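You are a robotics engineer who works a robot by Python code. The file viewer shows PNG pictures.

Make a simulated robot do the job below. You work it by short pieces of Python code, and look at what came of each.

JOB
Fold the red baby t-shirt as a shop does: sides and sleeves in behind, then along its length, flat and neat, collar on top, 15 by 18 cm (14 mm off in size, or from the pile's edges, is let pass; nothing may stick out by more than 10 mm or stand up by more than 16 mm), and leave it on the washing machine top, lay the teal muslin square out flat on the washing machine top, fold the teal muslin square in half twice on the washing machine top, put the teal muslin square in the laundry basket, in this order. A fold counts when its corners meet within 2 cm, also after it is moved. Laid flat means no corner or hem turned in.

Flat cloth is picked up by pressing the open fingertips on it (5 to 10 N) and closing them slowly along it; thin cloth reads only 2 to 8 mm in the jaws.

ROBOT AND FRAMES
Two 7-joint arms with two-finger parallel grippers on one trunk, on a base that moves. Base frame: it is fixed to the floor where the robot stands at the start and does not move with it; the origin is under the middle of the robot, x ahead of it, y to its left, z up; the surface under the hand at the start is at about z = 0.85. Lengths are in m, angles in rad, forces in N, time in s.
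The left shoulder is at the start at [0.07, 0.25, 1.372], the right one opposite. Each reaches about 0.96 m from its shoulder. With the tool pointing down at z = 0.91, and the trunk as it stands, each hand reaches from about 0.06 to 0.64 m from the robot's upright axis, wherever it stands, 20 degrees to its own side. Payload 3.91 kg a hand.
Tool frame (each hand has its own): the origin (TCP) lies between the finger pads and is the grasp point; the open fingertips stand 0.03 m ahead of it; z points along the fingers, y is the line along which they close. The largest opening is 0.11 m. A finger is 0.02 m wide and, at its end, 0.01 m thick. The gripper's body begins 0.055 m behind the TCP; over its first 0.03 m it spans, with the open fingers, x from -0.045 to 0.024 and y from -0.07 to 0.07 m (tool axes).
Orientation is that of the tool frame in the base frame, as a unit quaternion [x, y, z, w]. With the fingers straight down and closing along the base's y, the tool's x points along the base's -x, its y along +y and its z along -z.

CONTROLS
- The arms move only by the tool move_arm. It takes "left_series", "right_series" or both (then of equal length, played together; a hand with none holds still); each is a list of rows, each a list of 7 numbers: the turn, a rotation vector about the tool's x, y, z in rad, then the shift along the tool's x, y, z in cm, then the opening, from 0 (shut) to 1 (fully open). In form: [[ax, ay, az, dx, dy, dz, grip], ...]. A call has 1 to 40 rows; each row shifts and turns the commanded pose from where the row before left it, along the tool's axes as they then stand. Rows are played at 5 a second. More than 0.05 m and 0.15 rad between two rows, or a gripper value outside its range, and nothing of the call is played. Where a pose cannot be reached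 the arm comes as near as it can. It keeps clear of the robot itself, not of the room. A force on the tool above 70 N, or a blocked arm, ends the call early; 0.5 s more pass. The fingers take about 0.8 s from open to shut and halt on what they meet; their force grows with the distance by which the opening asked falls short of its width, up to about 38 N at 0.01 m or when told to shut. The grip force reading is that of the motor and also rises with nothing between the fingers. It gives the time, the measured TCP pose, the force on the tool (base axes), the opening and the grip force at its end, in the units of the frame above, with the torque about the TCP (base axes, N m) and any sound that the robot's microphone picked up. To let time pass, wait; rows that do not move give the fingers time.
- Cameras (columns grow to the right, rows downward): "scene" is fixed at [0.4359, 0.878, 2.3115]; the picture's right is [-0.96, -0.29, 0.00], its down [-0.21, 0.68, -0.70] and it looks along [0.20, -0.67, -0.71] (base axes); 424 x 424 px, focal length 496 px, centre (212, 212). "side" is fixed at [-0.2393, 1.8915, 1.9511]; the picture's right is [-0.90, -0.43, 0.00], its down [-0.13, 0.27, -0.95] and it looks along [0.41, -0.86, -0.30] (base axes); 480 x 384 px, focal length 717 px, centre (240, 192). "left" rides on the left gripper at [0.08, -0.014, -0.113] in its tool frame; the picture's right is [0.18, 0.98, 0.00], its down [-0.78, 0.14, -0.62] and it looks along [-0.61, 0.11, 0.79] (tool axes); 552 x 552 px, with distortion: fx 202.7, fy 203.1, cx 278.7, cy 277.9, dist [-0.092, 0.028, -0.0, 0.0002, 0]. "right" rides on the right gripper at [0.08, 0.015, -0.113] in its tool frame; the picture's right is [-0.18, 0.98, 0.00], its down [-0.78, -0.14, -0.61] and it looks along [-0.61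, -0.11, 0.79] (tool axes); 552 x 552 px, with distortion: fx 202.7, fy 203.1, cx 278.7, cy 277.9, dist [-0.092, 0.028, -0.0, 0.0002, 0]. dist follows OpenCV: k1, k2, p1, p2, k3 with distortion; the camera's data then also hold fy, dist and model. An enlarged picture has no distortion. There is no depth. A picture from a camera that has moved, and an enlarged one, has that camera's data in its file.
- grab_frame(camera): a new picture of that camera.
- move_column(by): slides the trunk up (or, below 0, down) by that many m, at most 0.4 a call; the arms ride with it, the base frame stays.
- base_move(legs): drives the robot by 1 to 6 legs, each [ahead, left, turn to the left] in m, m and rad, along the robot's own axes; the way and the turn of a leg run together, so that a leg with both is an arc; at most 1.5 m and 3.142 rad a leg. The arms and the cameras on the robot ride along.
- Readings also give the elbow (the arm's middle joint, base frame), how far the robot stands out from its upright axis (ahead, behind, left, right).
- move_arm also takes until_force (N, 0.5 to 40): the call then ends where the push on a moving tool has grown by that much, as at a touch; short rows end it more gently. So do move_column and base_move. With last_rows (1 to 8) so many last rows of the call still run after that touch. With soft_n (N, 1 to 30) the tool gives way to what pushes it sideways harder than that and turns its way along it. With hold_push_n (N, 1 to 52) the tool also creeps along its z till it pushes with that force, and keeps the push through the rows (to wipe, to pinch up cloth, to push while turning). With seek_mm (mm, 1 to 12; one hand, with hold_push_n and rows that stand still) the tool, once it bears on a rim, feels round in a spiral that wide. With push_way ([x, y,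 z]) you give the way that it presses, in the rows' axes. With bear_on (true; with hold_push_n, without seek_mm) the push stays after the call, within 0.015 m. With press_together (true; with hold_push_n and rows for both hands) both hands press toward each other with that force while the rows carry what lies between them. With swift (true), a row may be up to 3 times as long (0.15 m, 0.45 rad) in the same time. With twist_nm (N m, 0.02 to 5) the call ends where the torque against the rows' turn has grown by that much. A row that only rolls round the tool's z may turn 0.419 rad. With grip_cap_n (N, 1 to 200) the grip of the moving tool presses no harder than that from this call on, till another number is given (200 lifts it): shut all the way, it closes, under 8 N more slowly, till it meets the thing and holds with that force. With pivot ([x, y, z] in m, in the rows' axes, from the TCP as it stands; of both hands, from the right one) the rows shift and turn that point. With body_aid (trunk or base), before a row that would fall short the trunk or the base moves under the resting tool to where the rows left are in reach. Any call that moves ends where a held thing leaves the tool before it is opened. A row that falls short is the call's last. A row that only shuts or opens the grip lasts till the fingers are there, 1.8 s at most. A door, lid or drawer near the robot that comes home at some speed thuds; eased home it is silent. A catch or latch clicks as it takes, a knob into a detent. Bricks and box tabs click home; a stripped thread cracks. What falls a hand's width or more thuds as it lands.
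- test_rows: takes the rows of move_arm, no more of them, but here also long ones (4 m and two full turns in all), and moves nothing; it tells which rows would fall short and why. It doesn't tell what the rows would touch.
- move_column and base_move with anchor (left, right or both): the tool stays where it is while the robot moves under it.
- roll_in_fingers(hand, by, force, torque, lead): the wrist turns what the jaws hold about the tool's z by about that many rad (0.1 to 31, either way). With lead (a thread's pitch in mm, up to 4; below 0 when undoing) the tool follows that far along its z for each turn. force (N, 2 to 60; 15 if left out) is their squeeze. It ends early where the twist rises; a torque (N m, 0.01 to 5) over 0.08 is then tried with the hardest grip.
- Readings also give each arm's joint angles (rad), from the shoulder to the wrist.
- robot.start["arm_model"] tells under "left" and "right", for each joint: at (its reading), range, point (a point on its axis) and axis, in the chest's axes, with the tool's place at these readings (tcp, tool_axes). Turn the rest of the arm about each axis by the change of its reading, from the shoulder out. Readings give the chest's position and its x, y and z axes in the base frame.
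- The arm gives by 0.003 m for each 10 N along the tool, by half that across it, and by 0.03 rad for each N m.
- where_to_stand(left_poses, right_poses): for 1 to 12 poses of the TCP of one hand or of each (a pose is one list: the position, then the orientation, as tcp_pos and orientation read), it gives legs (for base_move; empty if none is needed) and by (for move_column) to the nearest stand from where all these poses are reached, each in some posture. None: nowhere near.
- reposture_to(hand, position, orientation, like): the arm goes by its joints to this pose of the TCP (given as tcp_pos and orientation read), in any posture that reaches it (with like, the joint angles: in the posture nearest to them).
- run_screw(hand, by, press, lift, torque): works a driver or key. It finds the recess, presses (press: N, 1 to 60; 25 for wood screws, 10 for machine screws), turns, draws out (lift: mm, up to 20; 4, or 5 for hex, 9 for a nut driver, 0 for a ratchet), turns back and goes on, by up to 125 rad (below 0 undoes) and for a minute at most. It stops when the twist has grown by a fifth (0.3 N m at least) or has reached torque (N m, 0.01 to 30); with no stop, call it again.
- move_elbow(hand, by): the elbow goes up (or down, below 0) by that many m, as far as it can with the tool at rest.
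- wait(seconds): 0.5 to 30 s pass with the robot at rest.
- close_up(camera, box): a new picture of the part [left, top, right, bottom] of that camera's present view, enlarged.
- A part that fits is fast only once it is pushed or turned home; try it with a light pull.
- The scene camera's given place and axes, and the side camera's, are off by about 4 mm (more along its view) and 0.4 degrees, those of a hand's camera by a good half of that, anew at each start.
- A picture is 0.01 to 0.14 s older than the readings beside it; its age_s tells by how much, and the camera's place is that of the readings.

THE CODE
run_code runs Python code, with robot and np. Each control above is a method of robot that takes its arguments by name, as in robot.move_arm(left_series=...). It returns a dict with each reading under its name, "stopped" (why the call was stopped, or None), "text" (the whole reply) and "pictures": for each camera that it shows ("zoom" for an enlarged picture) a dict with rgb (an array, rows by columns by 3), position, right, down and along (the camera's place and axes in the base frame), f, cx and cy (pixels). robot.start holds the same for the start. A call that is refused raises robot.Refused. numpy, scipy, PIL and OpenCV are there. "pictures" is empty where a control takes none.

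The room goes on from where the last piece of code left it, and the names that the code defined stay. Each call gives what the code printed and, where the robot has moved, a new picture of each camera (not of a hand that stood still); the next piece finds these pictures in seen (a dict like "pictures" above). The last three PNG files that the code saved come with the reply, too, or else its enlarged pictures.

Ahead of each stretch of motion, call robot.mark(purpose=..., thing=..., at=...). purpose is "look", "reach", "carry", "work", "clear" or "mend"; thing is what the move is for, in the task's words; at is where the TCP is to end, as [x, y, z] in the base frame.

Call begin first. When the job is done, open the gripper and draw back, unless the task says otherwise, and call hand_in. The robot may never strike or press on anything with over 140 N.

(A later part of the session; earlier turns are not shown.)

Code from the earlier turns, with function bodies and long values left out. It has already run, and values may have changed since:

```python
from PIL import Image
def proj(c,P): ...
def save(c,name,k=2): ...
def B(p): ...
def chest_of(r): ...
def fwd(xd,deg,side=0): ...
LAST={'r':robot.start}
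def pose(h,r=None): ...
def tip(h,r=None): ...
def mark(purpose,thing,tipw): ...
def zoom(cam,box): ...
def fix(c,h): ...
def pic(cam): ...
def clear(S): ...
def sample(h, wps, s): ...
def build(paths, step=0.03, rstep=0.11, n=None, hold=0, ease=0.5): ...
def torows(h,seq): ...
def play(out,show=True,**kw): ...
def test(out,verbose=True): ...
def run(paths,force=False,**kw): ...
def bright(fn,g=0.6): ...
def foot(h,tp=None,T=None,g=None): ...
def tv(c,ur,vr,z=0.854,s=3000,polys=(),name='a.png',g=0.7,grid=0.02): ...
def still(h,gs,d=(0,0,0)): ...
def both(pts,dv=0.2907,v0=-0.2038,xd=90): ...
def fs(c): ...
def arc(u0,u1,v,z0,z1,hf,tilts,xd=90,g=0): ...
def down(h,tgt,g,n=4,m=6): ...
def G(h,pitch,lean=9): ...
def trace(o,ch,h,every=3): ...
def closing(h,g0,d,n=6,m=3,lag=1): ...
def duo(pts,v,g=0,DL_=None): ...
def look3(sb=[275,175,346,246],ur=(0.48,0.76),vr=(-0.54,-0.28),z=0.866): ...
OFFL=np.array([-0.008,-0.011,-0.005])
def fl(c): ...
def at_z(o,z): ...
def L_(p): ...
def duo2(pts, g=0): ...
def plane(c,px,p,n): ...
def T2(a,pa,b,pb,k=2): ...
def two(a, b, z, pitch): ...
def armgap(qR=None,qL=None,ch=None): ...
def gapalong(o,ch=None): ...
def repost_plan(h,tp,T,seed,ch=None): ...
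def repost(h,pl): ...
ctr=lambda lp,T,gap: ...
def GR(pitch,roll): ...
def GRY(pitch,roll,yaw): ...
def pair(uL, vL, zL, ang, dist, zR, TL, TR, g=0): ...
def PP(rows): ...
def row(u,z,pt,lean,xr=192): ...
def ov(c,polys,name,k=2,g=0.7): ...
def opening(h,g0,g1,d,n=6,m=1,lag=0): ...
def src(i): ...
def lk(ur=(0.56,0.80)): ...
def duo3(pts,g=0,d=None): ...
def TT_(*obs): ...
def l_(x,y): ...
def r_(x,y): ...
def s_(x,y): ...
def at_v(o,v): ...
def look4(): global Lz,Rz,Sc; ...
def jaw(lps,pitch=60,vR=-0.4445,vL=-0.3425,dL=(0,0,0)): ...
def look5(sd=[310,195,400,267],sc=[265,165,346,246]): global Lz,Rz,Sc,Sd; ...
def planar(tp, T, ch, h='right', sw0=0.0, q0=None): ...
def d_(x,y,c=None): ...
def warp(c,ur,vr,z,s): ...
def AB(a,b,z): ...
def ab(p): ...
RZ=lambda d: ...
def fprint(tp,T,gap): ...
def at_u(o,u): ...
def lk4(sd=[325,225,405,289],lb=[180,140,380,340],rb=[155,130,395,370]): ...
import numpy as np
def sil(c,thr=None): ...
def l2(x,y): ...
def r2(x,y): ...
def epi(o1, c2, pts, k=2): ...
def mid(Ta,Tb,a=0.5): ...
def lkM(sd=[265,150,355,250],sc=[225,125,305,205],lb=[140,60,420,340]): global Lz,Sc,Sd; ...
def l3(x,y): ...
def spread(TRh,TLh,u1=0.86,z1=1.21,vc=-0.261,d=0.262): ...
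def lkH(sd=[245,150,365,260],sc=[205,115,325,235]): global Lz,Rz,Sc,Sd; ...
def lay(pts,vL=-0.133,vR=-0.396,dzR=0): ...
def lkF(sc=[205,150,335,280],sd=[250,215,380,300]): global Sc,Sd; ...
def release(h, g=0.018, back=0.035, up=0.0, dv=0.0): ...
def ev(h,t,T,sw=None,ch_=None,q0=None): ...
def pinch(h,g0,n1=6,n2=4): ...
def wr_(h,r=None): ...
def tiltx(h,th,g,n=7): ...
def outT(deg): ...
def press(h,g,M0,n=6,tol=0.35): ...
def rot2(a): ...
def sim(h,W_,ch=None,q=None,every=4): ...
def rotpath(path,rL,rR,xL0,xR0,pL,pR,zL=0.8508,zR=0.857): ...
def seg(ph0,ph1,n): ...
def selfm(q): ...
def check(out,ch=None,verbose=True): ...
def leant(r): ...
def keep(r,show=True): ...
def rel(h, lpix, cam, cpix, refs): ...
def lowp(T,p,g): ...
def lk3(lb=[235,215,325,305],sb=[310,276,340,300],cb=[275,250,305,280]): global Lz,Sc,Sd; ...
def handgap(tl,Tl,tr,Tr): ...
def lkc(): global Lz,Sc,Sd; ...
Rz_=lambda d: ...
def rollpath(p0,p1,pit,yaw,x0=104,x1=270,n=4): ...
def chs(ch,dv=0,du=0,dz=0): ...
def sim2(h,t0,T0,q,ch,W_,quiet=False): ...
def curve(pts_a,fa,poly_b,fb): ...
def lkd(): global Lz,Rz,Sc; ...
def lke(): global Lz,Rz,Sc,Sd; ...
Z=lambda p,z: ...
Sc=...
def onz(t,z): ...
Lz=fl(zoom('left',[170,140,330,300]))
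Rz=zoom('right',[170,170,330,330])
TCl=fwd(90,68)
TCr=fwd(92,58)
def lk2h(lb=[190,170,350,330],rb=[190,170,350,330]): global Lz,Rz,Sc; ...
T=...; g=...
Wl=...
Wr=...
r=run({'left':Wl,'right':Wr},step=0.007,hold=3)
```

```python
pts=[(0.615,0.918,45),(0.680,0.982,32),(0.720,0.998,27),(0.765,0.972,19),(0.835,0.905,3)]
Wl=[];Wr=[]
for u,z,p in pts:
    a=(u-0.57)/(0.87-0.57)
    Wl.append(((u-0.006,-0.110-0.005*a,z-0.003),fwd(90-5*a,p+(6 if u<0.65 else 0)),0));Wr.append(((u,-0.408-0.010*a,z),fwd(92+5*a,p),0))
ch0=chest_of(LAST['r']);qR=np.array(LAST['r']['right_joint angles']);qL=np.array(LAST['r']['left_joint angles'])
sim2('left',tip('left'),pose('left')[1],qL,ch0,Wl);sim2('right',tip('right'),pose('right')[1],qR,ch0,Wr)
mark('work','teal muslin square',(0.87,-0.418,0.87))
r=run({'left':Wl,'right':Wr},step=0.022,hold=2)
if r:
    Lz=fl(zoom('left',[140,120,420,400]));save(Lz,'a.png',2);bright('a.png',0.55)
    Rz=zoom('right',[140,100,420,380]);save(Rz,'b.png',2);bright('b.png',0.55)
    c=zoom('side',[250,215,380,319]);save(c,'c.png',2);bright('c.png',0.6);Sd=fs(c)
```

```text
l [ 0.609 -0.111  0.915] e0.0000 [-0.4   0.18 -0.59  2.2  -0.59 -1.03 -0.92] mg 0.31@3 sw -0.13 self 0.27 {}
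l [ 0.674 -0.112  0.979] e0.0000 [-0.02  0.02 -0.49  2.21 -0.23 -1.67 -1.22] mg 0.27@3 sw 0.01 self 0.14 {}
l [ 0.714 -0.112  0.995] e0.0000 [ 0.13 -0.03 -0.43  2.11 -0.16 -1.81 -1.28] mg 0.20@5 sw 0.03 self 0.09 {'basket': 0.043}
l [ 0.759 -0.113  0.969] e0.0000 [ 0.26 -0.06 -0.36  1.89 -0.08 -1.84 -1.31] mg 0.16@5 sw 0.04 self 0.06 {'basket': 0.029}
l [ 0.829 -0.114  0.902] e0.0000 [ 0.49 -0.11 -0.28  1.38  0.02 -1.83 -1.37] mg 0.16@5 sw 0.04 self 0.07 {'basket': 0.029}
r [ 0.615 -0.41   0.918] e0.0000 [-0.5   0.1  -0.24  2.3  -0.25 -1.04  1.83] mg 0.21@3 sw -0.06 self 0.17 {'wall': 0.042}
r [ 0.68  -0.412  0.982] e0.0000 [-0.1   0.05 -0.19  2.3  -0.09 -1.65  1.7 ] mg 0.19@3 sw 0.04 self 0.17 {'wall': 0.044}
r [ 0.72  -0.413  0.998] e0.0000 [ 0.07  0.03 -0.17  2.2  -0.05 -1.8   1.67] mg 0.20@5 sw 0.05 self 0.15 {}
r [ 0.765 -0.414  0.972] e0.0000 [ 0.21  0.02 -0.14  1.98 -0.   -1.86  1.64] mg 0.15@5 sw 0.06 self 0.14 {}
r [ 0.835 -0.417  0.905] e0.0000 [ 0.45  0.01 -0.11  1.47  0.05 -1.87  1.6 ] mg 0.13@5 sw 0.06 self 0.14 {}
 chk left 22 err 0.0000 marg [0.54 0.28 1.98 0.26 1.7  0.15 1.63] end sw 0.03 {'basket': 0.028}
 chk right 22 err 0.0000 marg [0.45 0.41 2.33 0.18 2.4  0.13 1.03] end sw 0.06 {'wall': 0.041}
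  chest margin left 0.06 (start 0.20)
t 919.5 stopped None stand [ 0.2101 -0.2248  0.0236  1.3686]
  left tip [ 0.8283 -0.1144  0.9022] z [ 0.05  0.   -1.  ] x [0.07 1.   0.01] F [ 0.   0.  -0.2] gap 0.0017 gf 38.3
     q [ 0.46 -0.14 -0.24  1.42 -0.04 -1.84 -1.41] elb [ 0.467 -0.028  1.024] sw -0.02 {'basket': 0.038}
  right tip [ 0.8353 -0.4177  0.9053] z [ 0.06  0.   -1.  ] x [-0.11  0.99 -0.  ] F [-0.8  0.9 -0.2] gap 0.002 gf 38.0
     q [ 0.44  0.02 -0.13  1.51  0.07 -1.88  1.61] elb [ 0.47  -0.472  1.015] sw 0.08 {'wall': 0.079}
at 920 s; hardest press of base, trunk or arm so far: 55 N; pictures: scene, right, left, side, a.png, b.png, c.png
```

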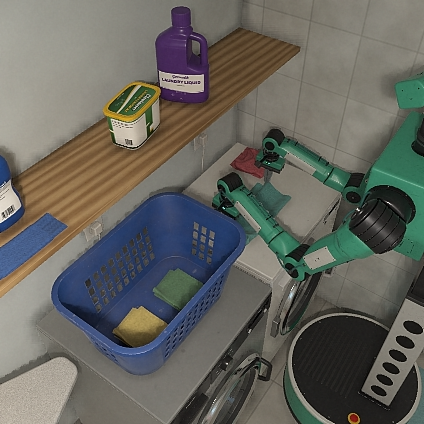

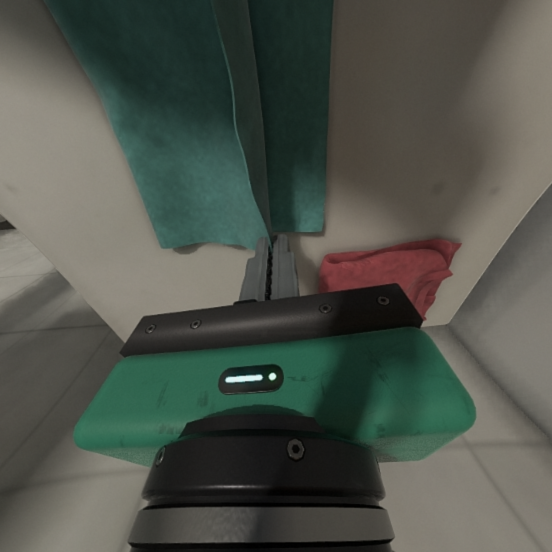

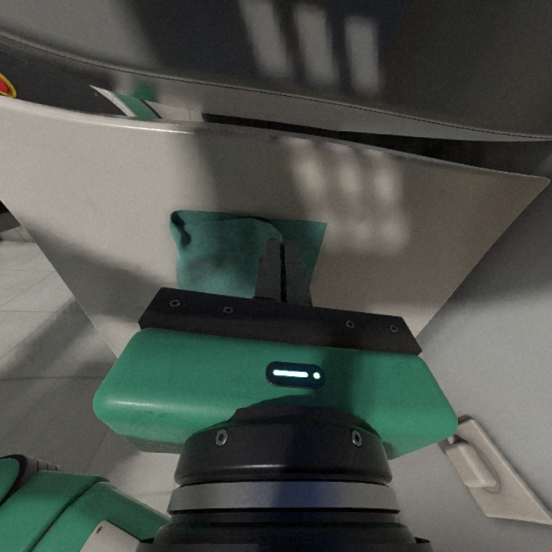

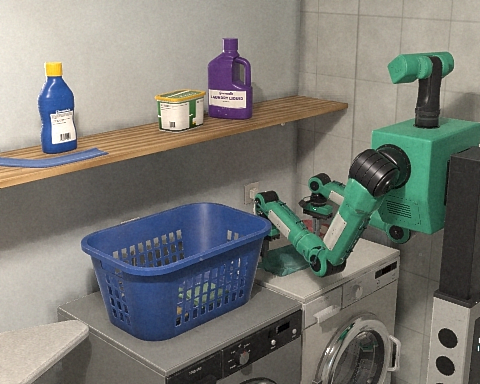

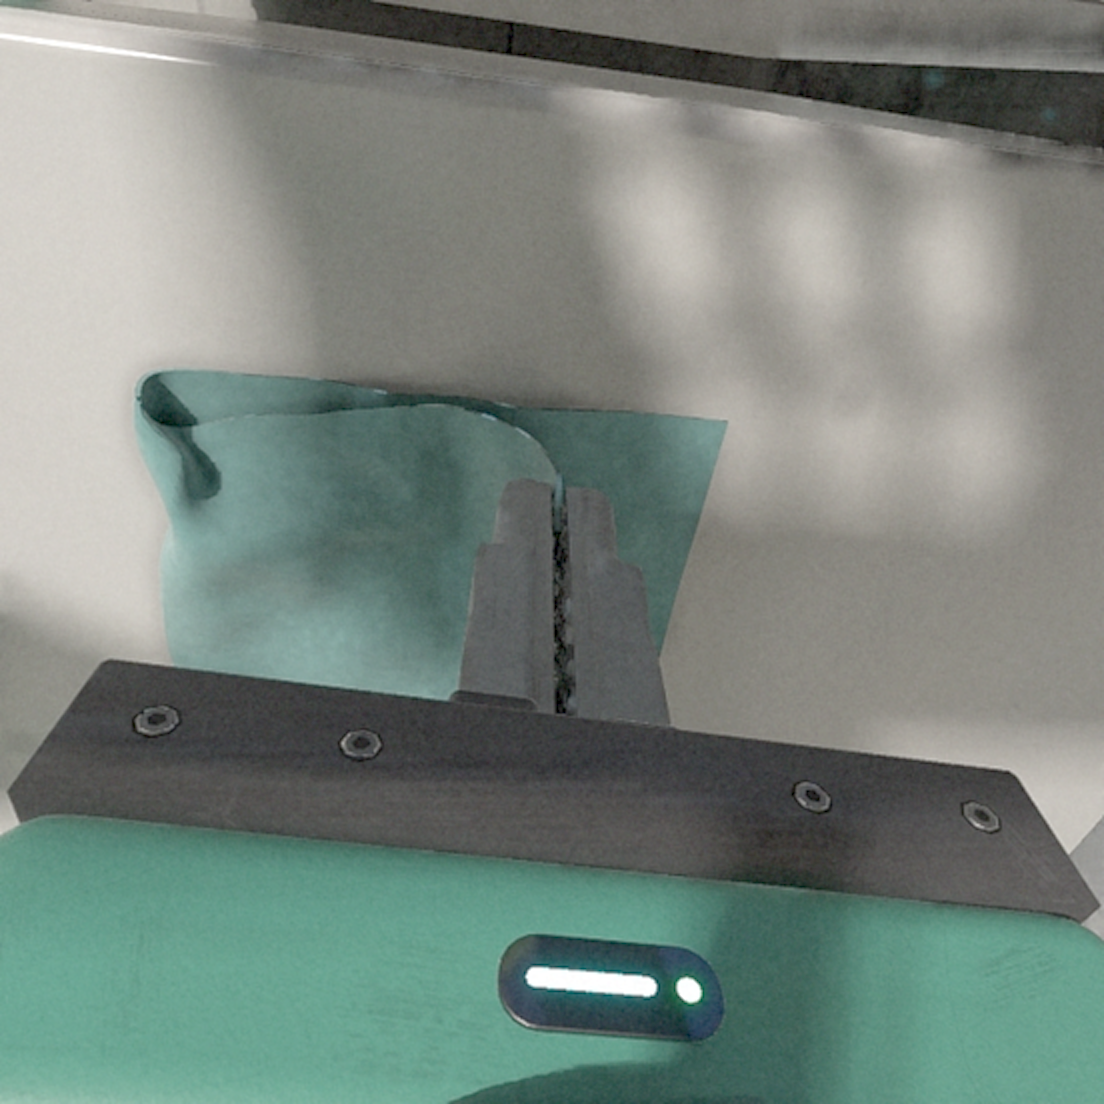

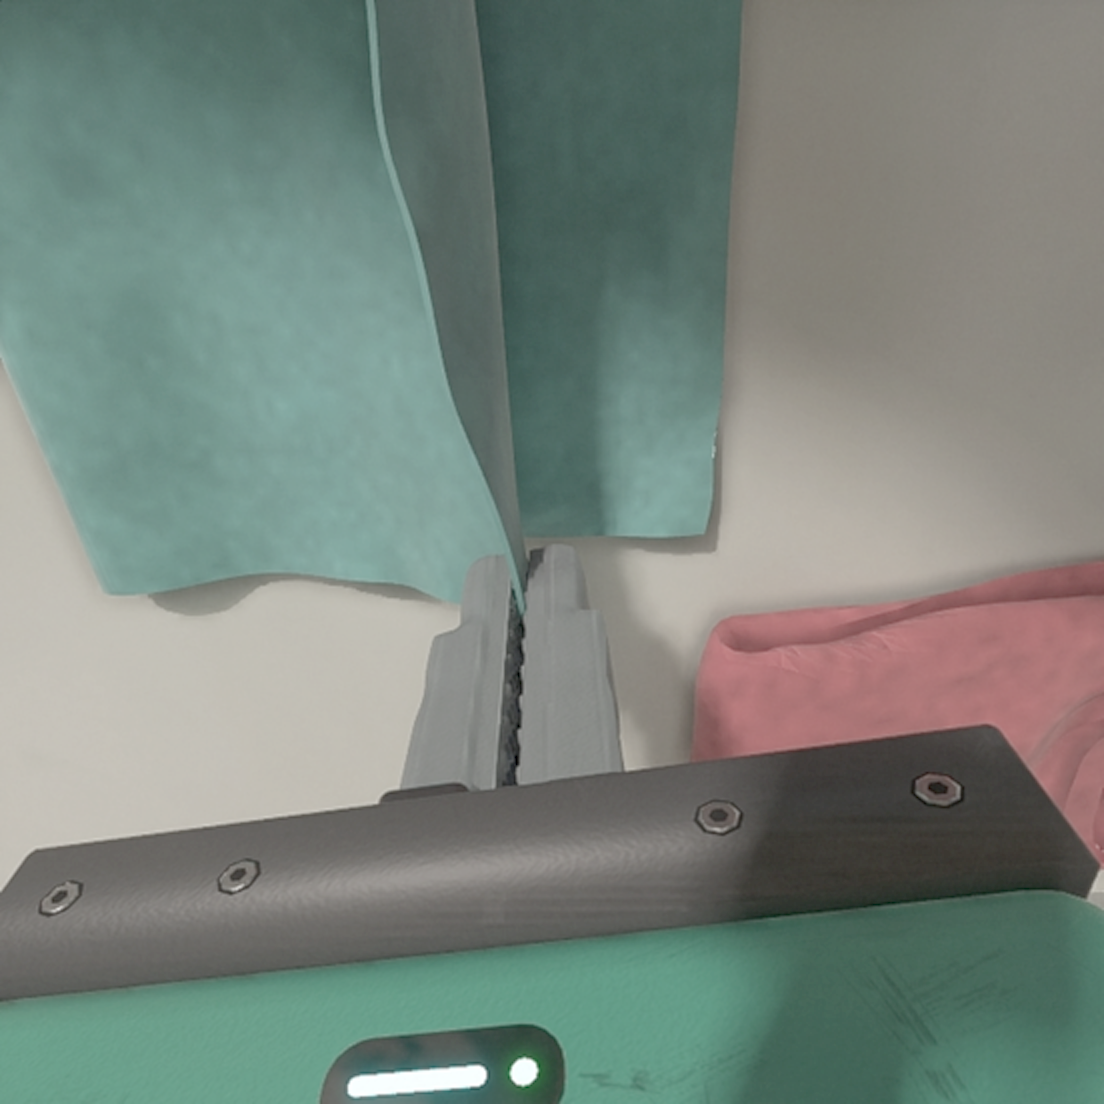

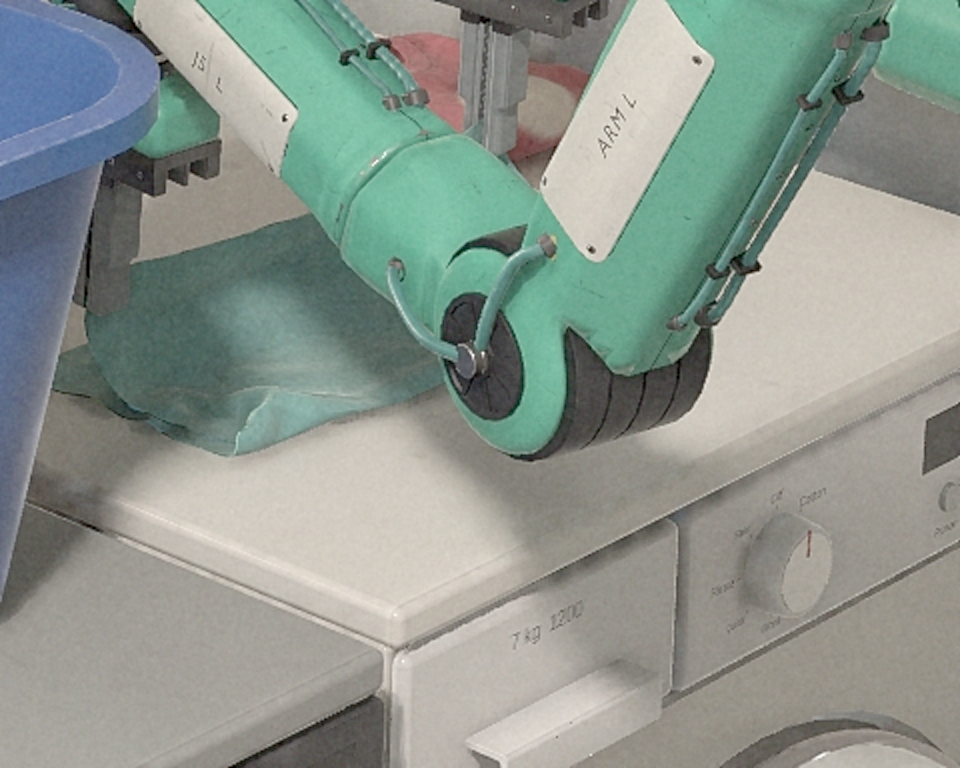

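```python
def toolpt(h,px,Tz):
    pass
print('FL told',L_(onz(l2(727,421),0.8565)).round(4),'fold L',L_(onz(l2(140,385),0.862)).round(4))
print('FR',onz(r2(705,535),0.862).round(4),'fold R',onz(r2(108,594),0.860).round(4))
for h,c in (('left',Lz),('right',Rz)):
    t=tip(h);T=pose(h)[1];off=(-OFFL if h=='left' else 0*OFFL)
    print(h,[(np.array(proj(c,B(t+off+T@np.array((x,0,0))))).ravel()[:2]*2+0.5).round() for x in (0.01,-0.01)])
g=robot.grab_frame(camera='right')['pictures']['right'];Image.fromarray(g['rgb']).resize((1104,1104),Image.LANCZOS).save('a.png');bright('a.png',0.55)
print(wr_('left'),wr_('right'))
```

```text
FL told [ 0.8812 -0.109   0.8515] fold L [ 0.7281 -0.1097  0.857 ]
FR [ 0.8808 -0.4266  0.862 ] fold R [ 0.7144 -0.4296  0.86  ]
left [array([554., 477.]), array([538., 555.])]
right [array([538., 559.]), array([554., 637.])]
(array([ 0.09, -0.15,  0.14]), array([-0.07 , -0.036,  0.018])) (array([ 0.92, -0.59,  0.27]), array([-0.156, -0.122, -0.005]))
at 920 s; hardest press of base, trunk or arm so far: 55 N; pictures: a.png
```

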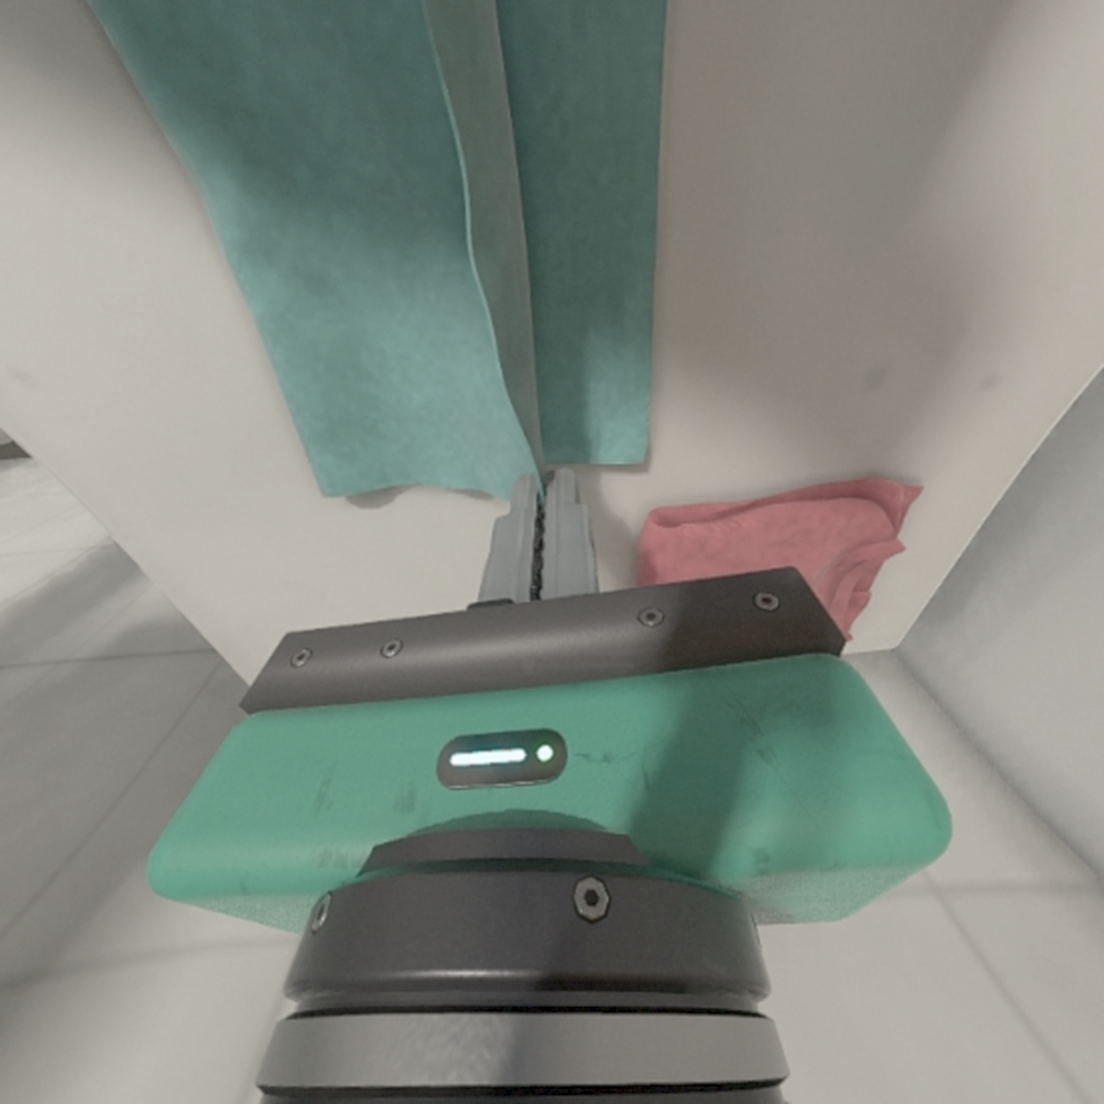

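```python
TEl=fwd(86,-13);TEr=fwd(94,-12)
Wl=[((0.850,-0.1155,0.878),fwd(86,-6),0),((0.866,-0.116,0.8615),TEl,0)]
Wr=[((0.855,-0.420,0.882),fwd(95,-5),0),((0.868,-0.421,0.8675),TEr,0)]
r=run({'left':Wl,'right':Wr},step=0.01,hold=2)
def lkE():
    global Lz,Rz
    Lz=fl(zoom('left',[110,150,370,410]));save(Lz,'a.png',2);bright('a.png',0.55)
    Rz=zoom('right',[100,40,400,340]);save(Rz,'b.png',2);bright('b.png',0.55)
if r: lkE()
```

```text
chk left 9 err 0.0000 marg [1.64 0.22 2.34 0.79 2.83 0.16 1.58] end sw -0.02 {'basket': 0.041, 'top': 0.07}
 chk right 9 err 0.0000 marg [1.61 0.4  2.45 0.98 2.78 0.12 1.38] end sw 0.07 {}
t 922.1 stopped None stand [ 0.2101 -0.2248  0.0236  1.3686]
  left tip [ 0.8661 -0.1161  0.8617] z [-0.23  0.   -0.97] x [ 0.07  1.   -0.02] F [-0.5 -0.1 -0.5] gap 0.0017 gf 37.6
     q [ 0.73 -0.17 -0.17  0.86  0.03 -1.82 -1.42] elb [ 0.549 -0.037  1.088] sw -0.02 {'basket': 0.043, 'top': 0.072}
  right tip [ 0.8676 -0.4203  0.8671] z [-0.21 -0.   -0.98] x [-0.07  1.    0.01] F [-0.9  1.4 -0.4] gap 0.002 gf 38.1
     q [ 0.65 -0.   -0.1   1.04  0.08 -1.89  1.61] elb [ 0.54  -0.46   1.062] sw 0.06 {'wall': 0.079, 'top': 0.079}
at 922 s; hardest press of base, trunk or arm so far: 55 N; pictures: scene, right, left, side, a.png, b.png
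```

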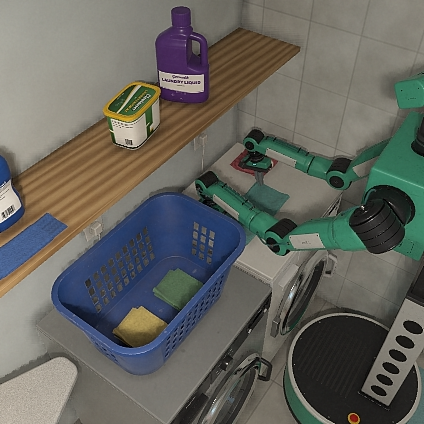

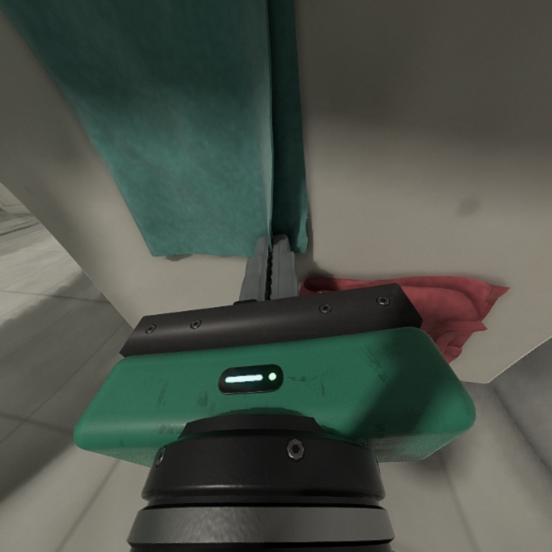

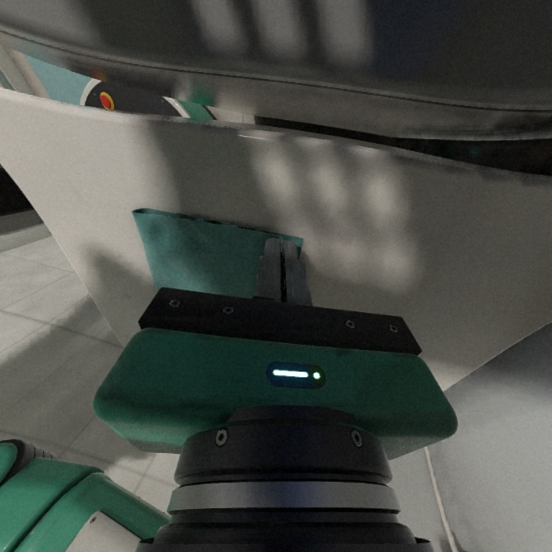

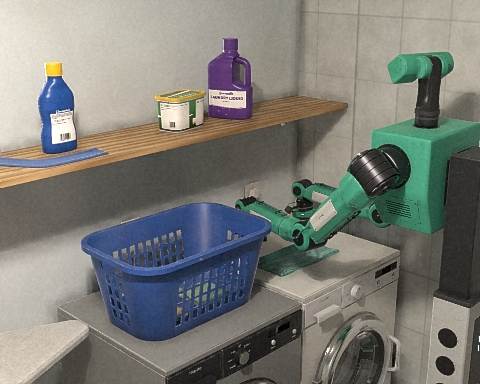

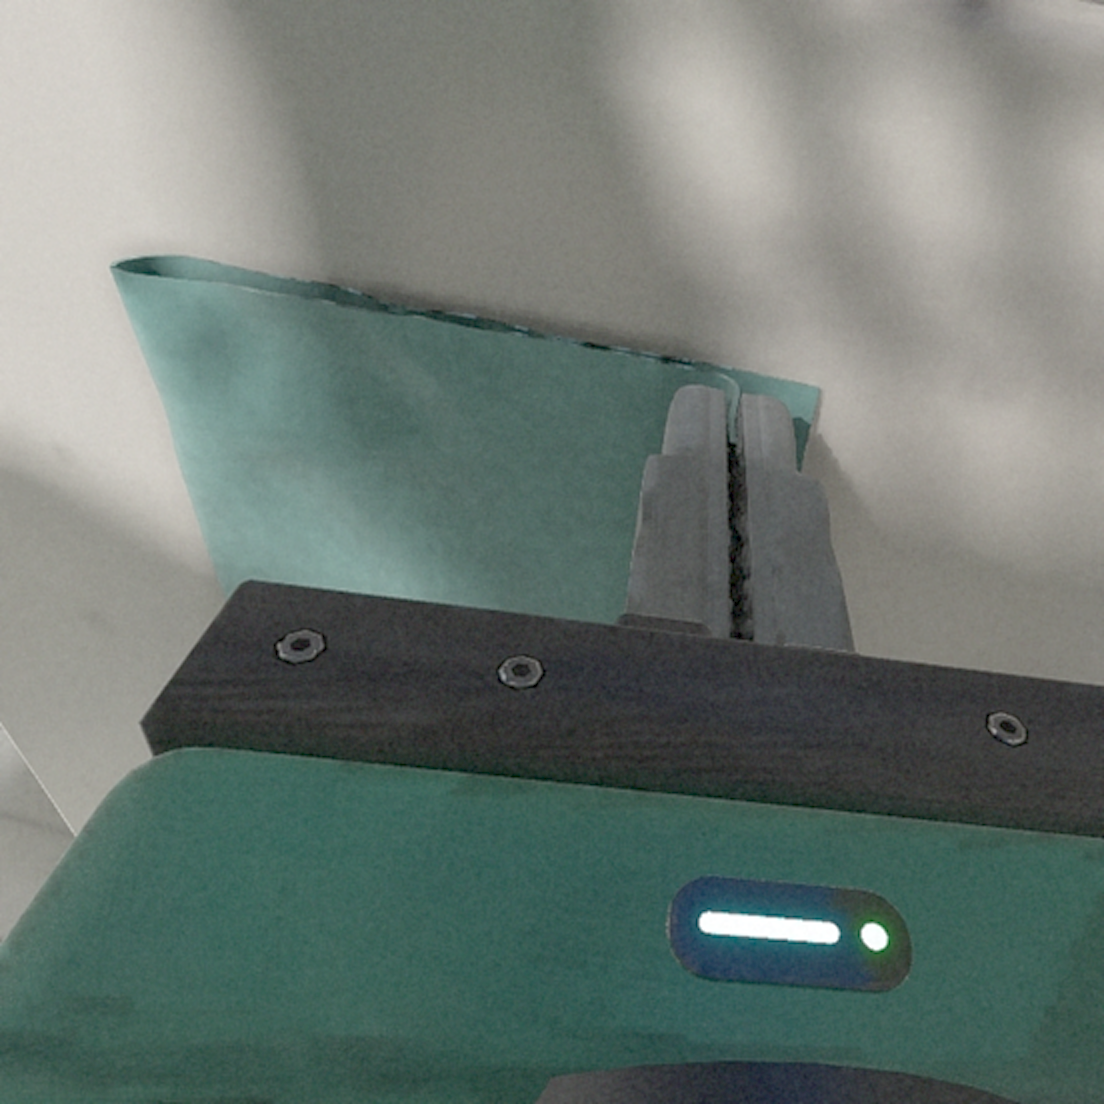

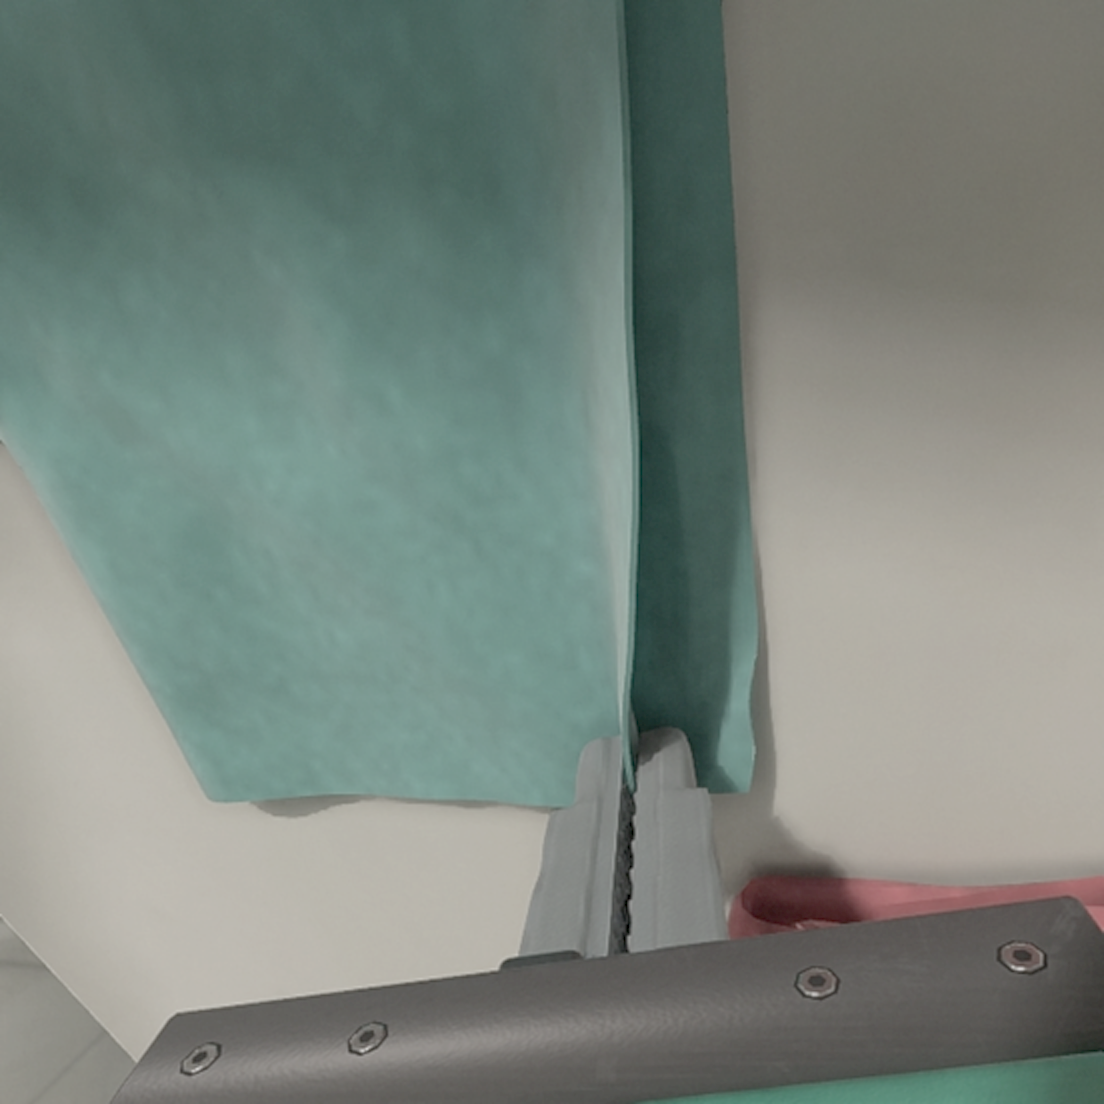

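```python
a=L_(onz(l2(822,389),0.8565));b=L_(onz(l2(735,392),0.8617+0.005));print('FL',a.round(4),'slot',b.round(4),(a-b).round(4),'fold',L_(onz(l2(112,266),0.860)).round(4))
a=onz(r2(750,792),0.862);b=onz(r2(628,735),0.8671);print('FR',a.round(4),'slot',b.round(4),(a-b).round(4),'fold',onz(r2(212,800),0.860).round(4))
Lz=fl(zoom('left',[250,205,330,285]));save(Lz,'a.png',2);bright('a.png',0.5)
Rz=zoom('right',[240,205,320,285]);save(Rz,'b.png',2);bright('b.png',0.5)
```

```text
FL [ 0.8846 -0.1084  0.8515] slot [ 0.8683 -0.1078  0.8617] [ 0.0163 -0.0006 -0.0102] fold [ 0.7211 -0.1118  0.855 ]
FR [ 0.8894 -0.4271  0.862 ] slot [ 0.8626 -0.4095  0.8671] [ 0.0267 -0.0176 -0.0051] fold [ 0.7278 -0.4346  0.86  ]
at 922 s; hardest press of base, trunk or arm so far: 55 N; pictures: a.png, b.png
```

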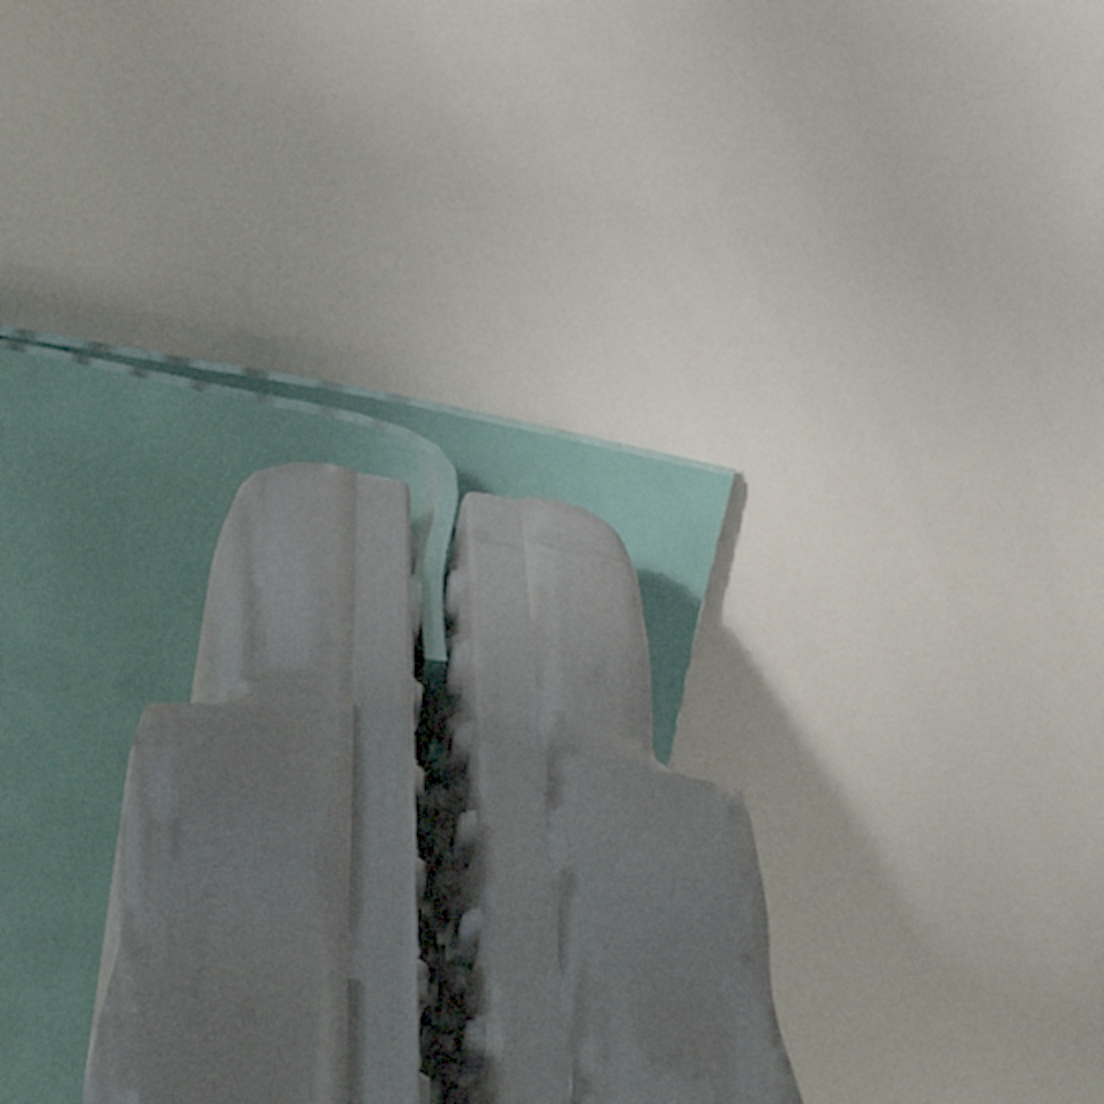

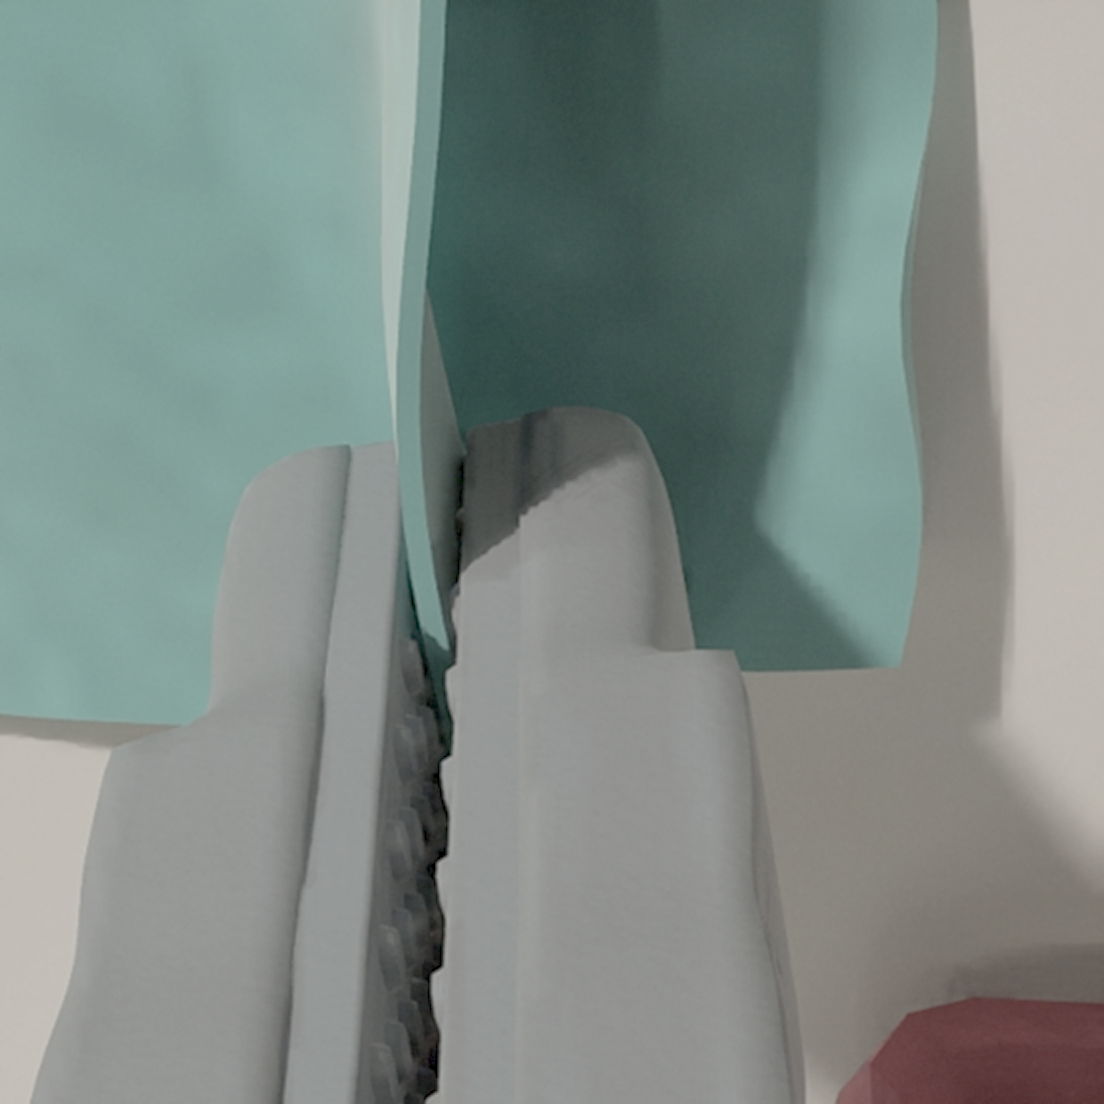

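```python
tl,tr=tip('left'),tip('right')
mark('clear','teal muslin square',(0.88,-0.42,0.92))
Wl=[(tl+(0.008,0,-0.001),TEl,0.016),(tl+(0.026,0,-0.002),fwd(86,-9),0.016),(tl+(0.030,0,0.012),fwd(86,-4),0.016),(tl+(0.012,-0.003,0.045),fwd(86,6),0.016)]
Wr=[(tr+(0.008,0,0.0),TEr,0.016),(tr+(0.029,0,0.0),fwd(94,-8),0.016),(tr+(0.033,0,0.014),fwd(94,-3),0.016),(tr+(0.015,0.003,0.045),fwd(94,7),0.016)]
r=run({'left':Wl[:1],'right':Wr[:1]},n=3,hold=0)
r=run({'left':Wl[1:],'right':Wr[1:]},step=0.008,hold=1)
if r:
    Lz=fl(zoom('left',[110,120,370,380]));save(Lz,'a.png',2);bright('a.png',0.55)
    Rz=zoom('right',[100,10,400,310]);save(Rz,'b.png',2);bright('b.png',0.55)
```

```text
chk left 3 err 0.0000 marg [1.9  0.22 2.4  0.74 2.83 0.21 1.58] end sw -0.01 {'basket': 0.039, 'top': 0.069}
 chk right 3 err 0.0000 marg [1.82 0.39 2.47 0.94 2.78 0.13 1.39] end sw 0.06 {}
t 923.3 stopped None stand [ 0.2101 -0.2248  0.0236  1.3686]
  left tip [ 0.8743 -0.116   0.8608] z [-0.23  0.   -0.97] x [ 0.07  1.   -0.01] F [-0.1  0.3 -0.5] gap 0.0157 gf 0.1
     q [ 0.76 -0.18 -0.17  0.8   0.04 -1.79 -1.42] elb [ 0.558 -0.037  1.097] sw -0.01 {'basket': 0.04, 'top': 0.071}
  right tip [ 0.8761 -0.4201  0.8669] z [-0.21  0.   -0.98] x [-0.07  1.    0.02] F [-1.   0.9 -0.5] gap 0.0159 gf 0.0
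     q [ 0.67 -0.01 -0.09  1.    0.08 -1.87  1.62] elb [ 0.549 -0.459  1.069] sw 0.06 {'wall': 0.079, 'top': 0.078}
 chk left 12 err 0.0000 marg [1.72 0.23 2.34 0.72 2.83 0.24 1.58] end sw -0.00 {'basket': 0.037, 'top': 0.069}
 chk right 12 err 0.0000 marg [1.67 0.39 2.45 0.91 2.79 0.16 1.37] end sw 0.07 {}
t 925.8 stopped None stand [ 0.2101 -0.2248  0.0236  1.3686]
  left tip [ 0.8775 -0.1194  0.9064] z [ 0.1  -0.01 -0.99] x [0.07 1.   0.  ] F [ 0.1  0.1 -0.3] gap 0.0157 gf 0.1
     q [ 0.56 -0.15 -0.23  1.27 -0.02 -1.74 -1.4 ] elb [ 0.5   -0.029  1.045] sw 0.00 {'basket': 0.041}
  right tip [ 0.8822 -0.4175  0.9133] z [ 0.12 -0.01 -0.99] x [-0.07  1.   -0.01] F [-0.2 -0.1 -0.1] gap 0.0159 gf 0.0
     q [ 0.52  0.   -0.11  1.39  0.04 -1.78  1.63] elb [ 0.498 -0.465  1.031] sw 0.06 {'wall': 0.08}
at 926 s; hardest press of base, trunk or arm so far: 55 N; pictures: scene, right, left, side, a.png, b.png
```

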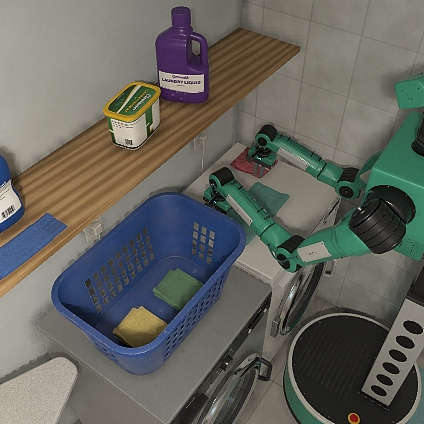

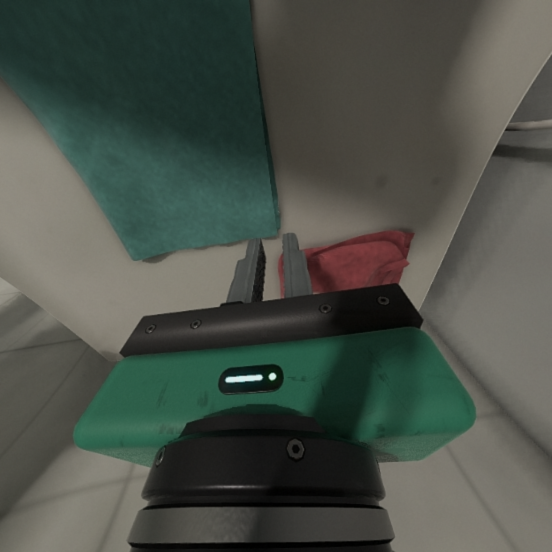

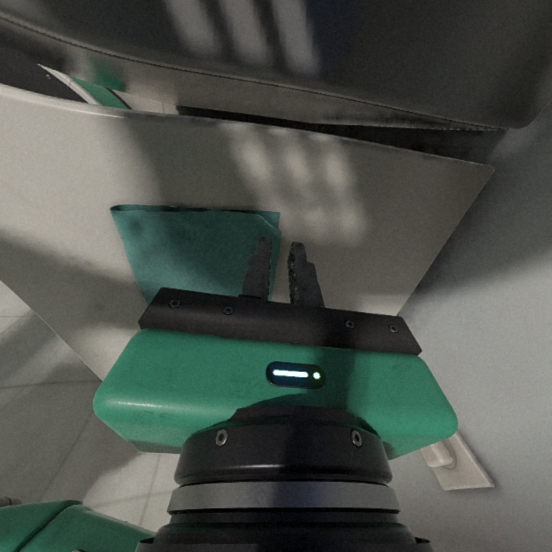

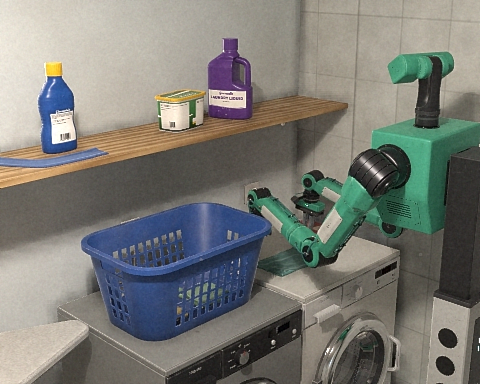

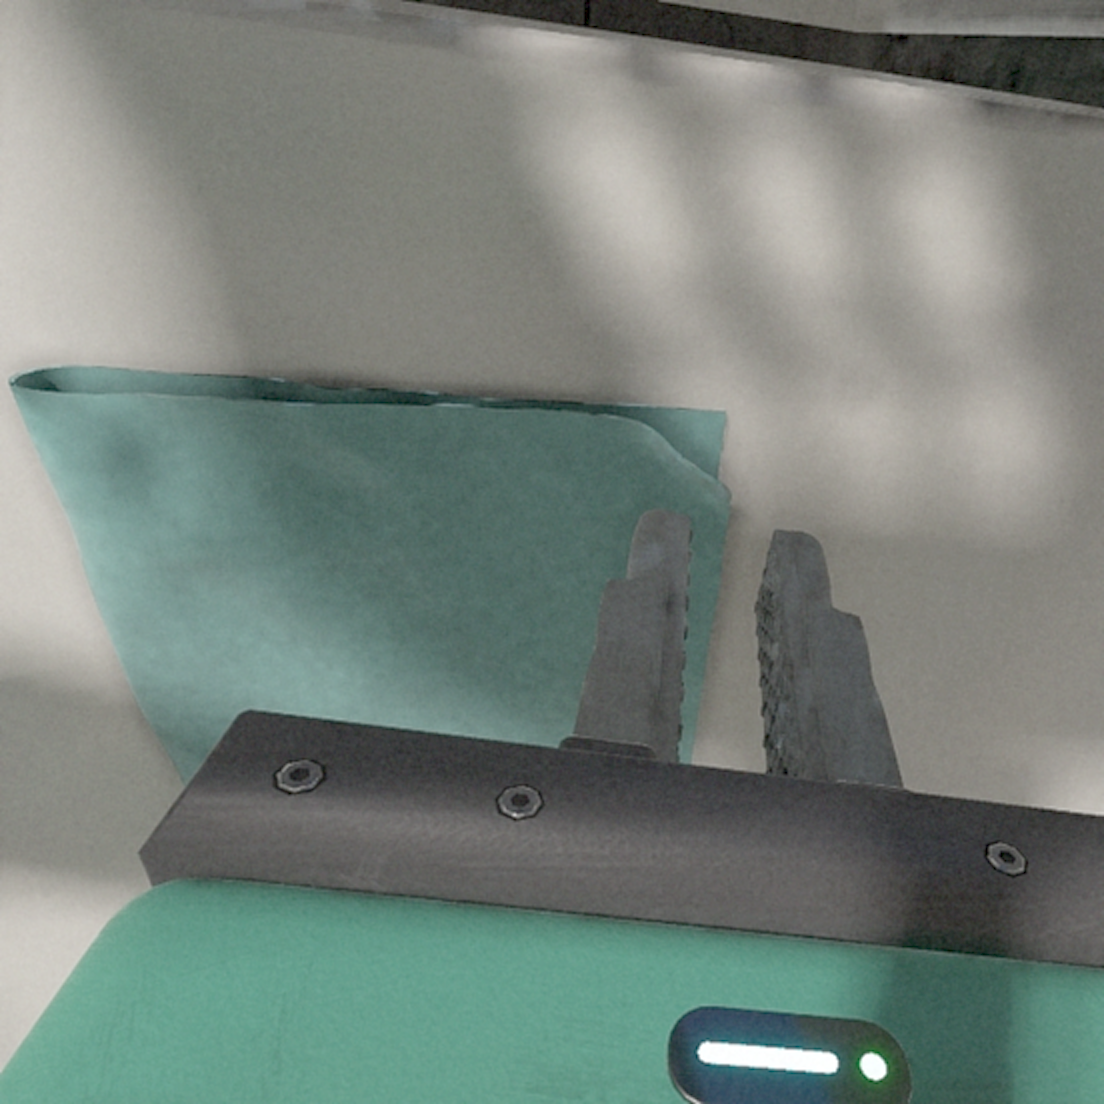

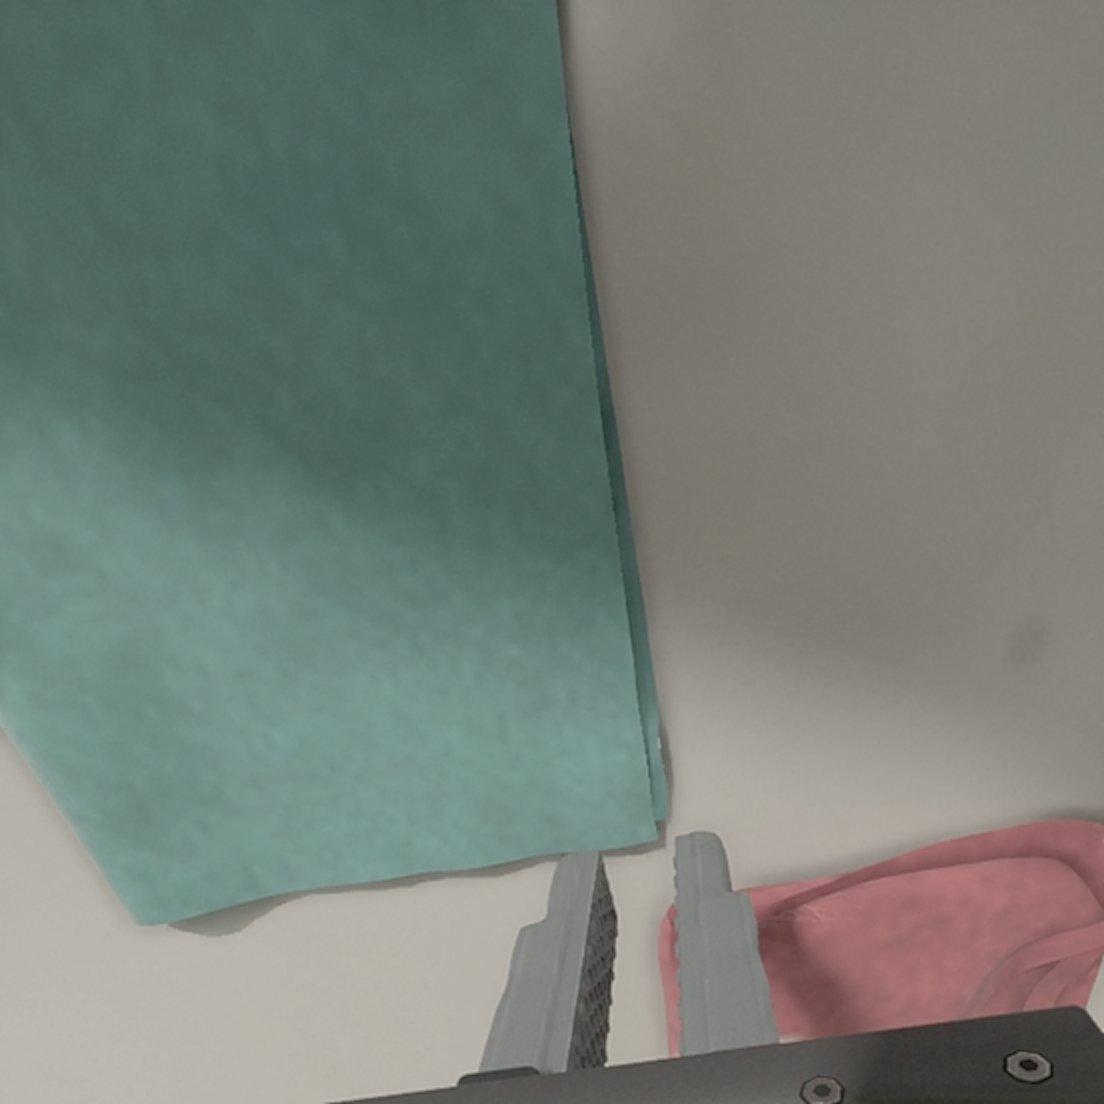

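```python
Lz=fl(zoom('left',[235,185,305,255]));save(Lz,'a.png',2);bright('a.png',0.5)
Rz=zoom('right',[160,0,320,120]);save(Rz,'b.png',2);bright('b.png',0.45)
c=zoom('side',[250,245,300,285]);save(c,'c.png',2);bright('c.png',0.5);Sd=fs(c)
```

```text
at 926 s; hardest press of base, trunk or arm so far: 55 N; pictures: a.png, b.png, c.png
```

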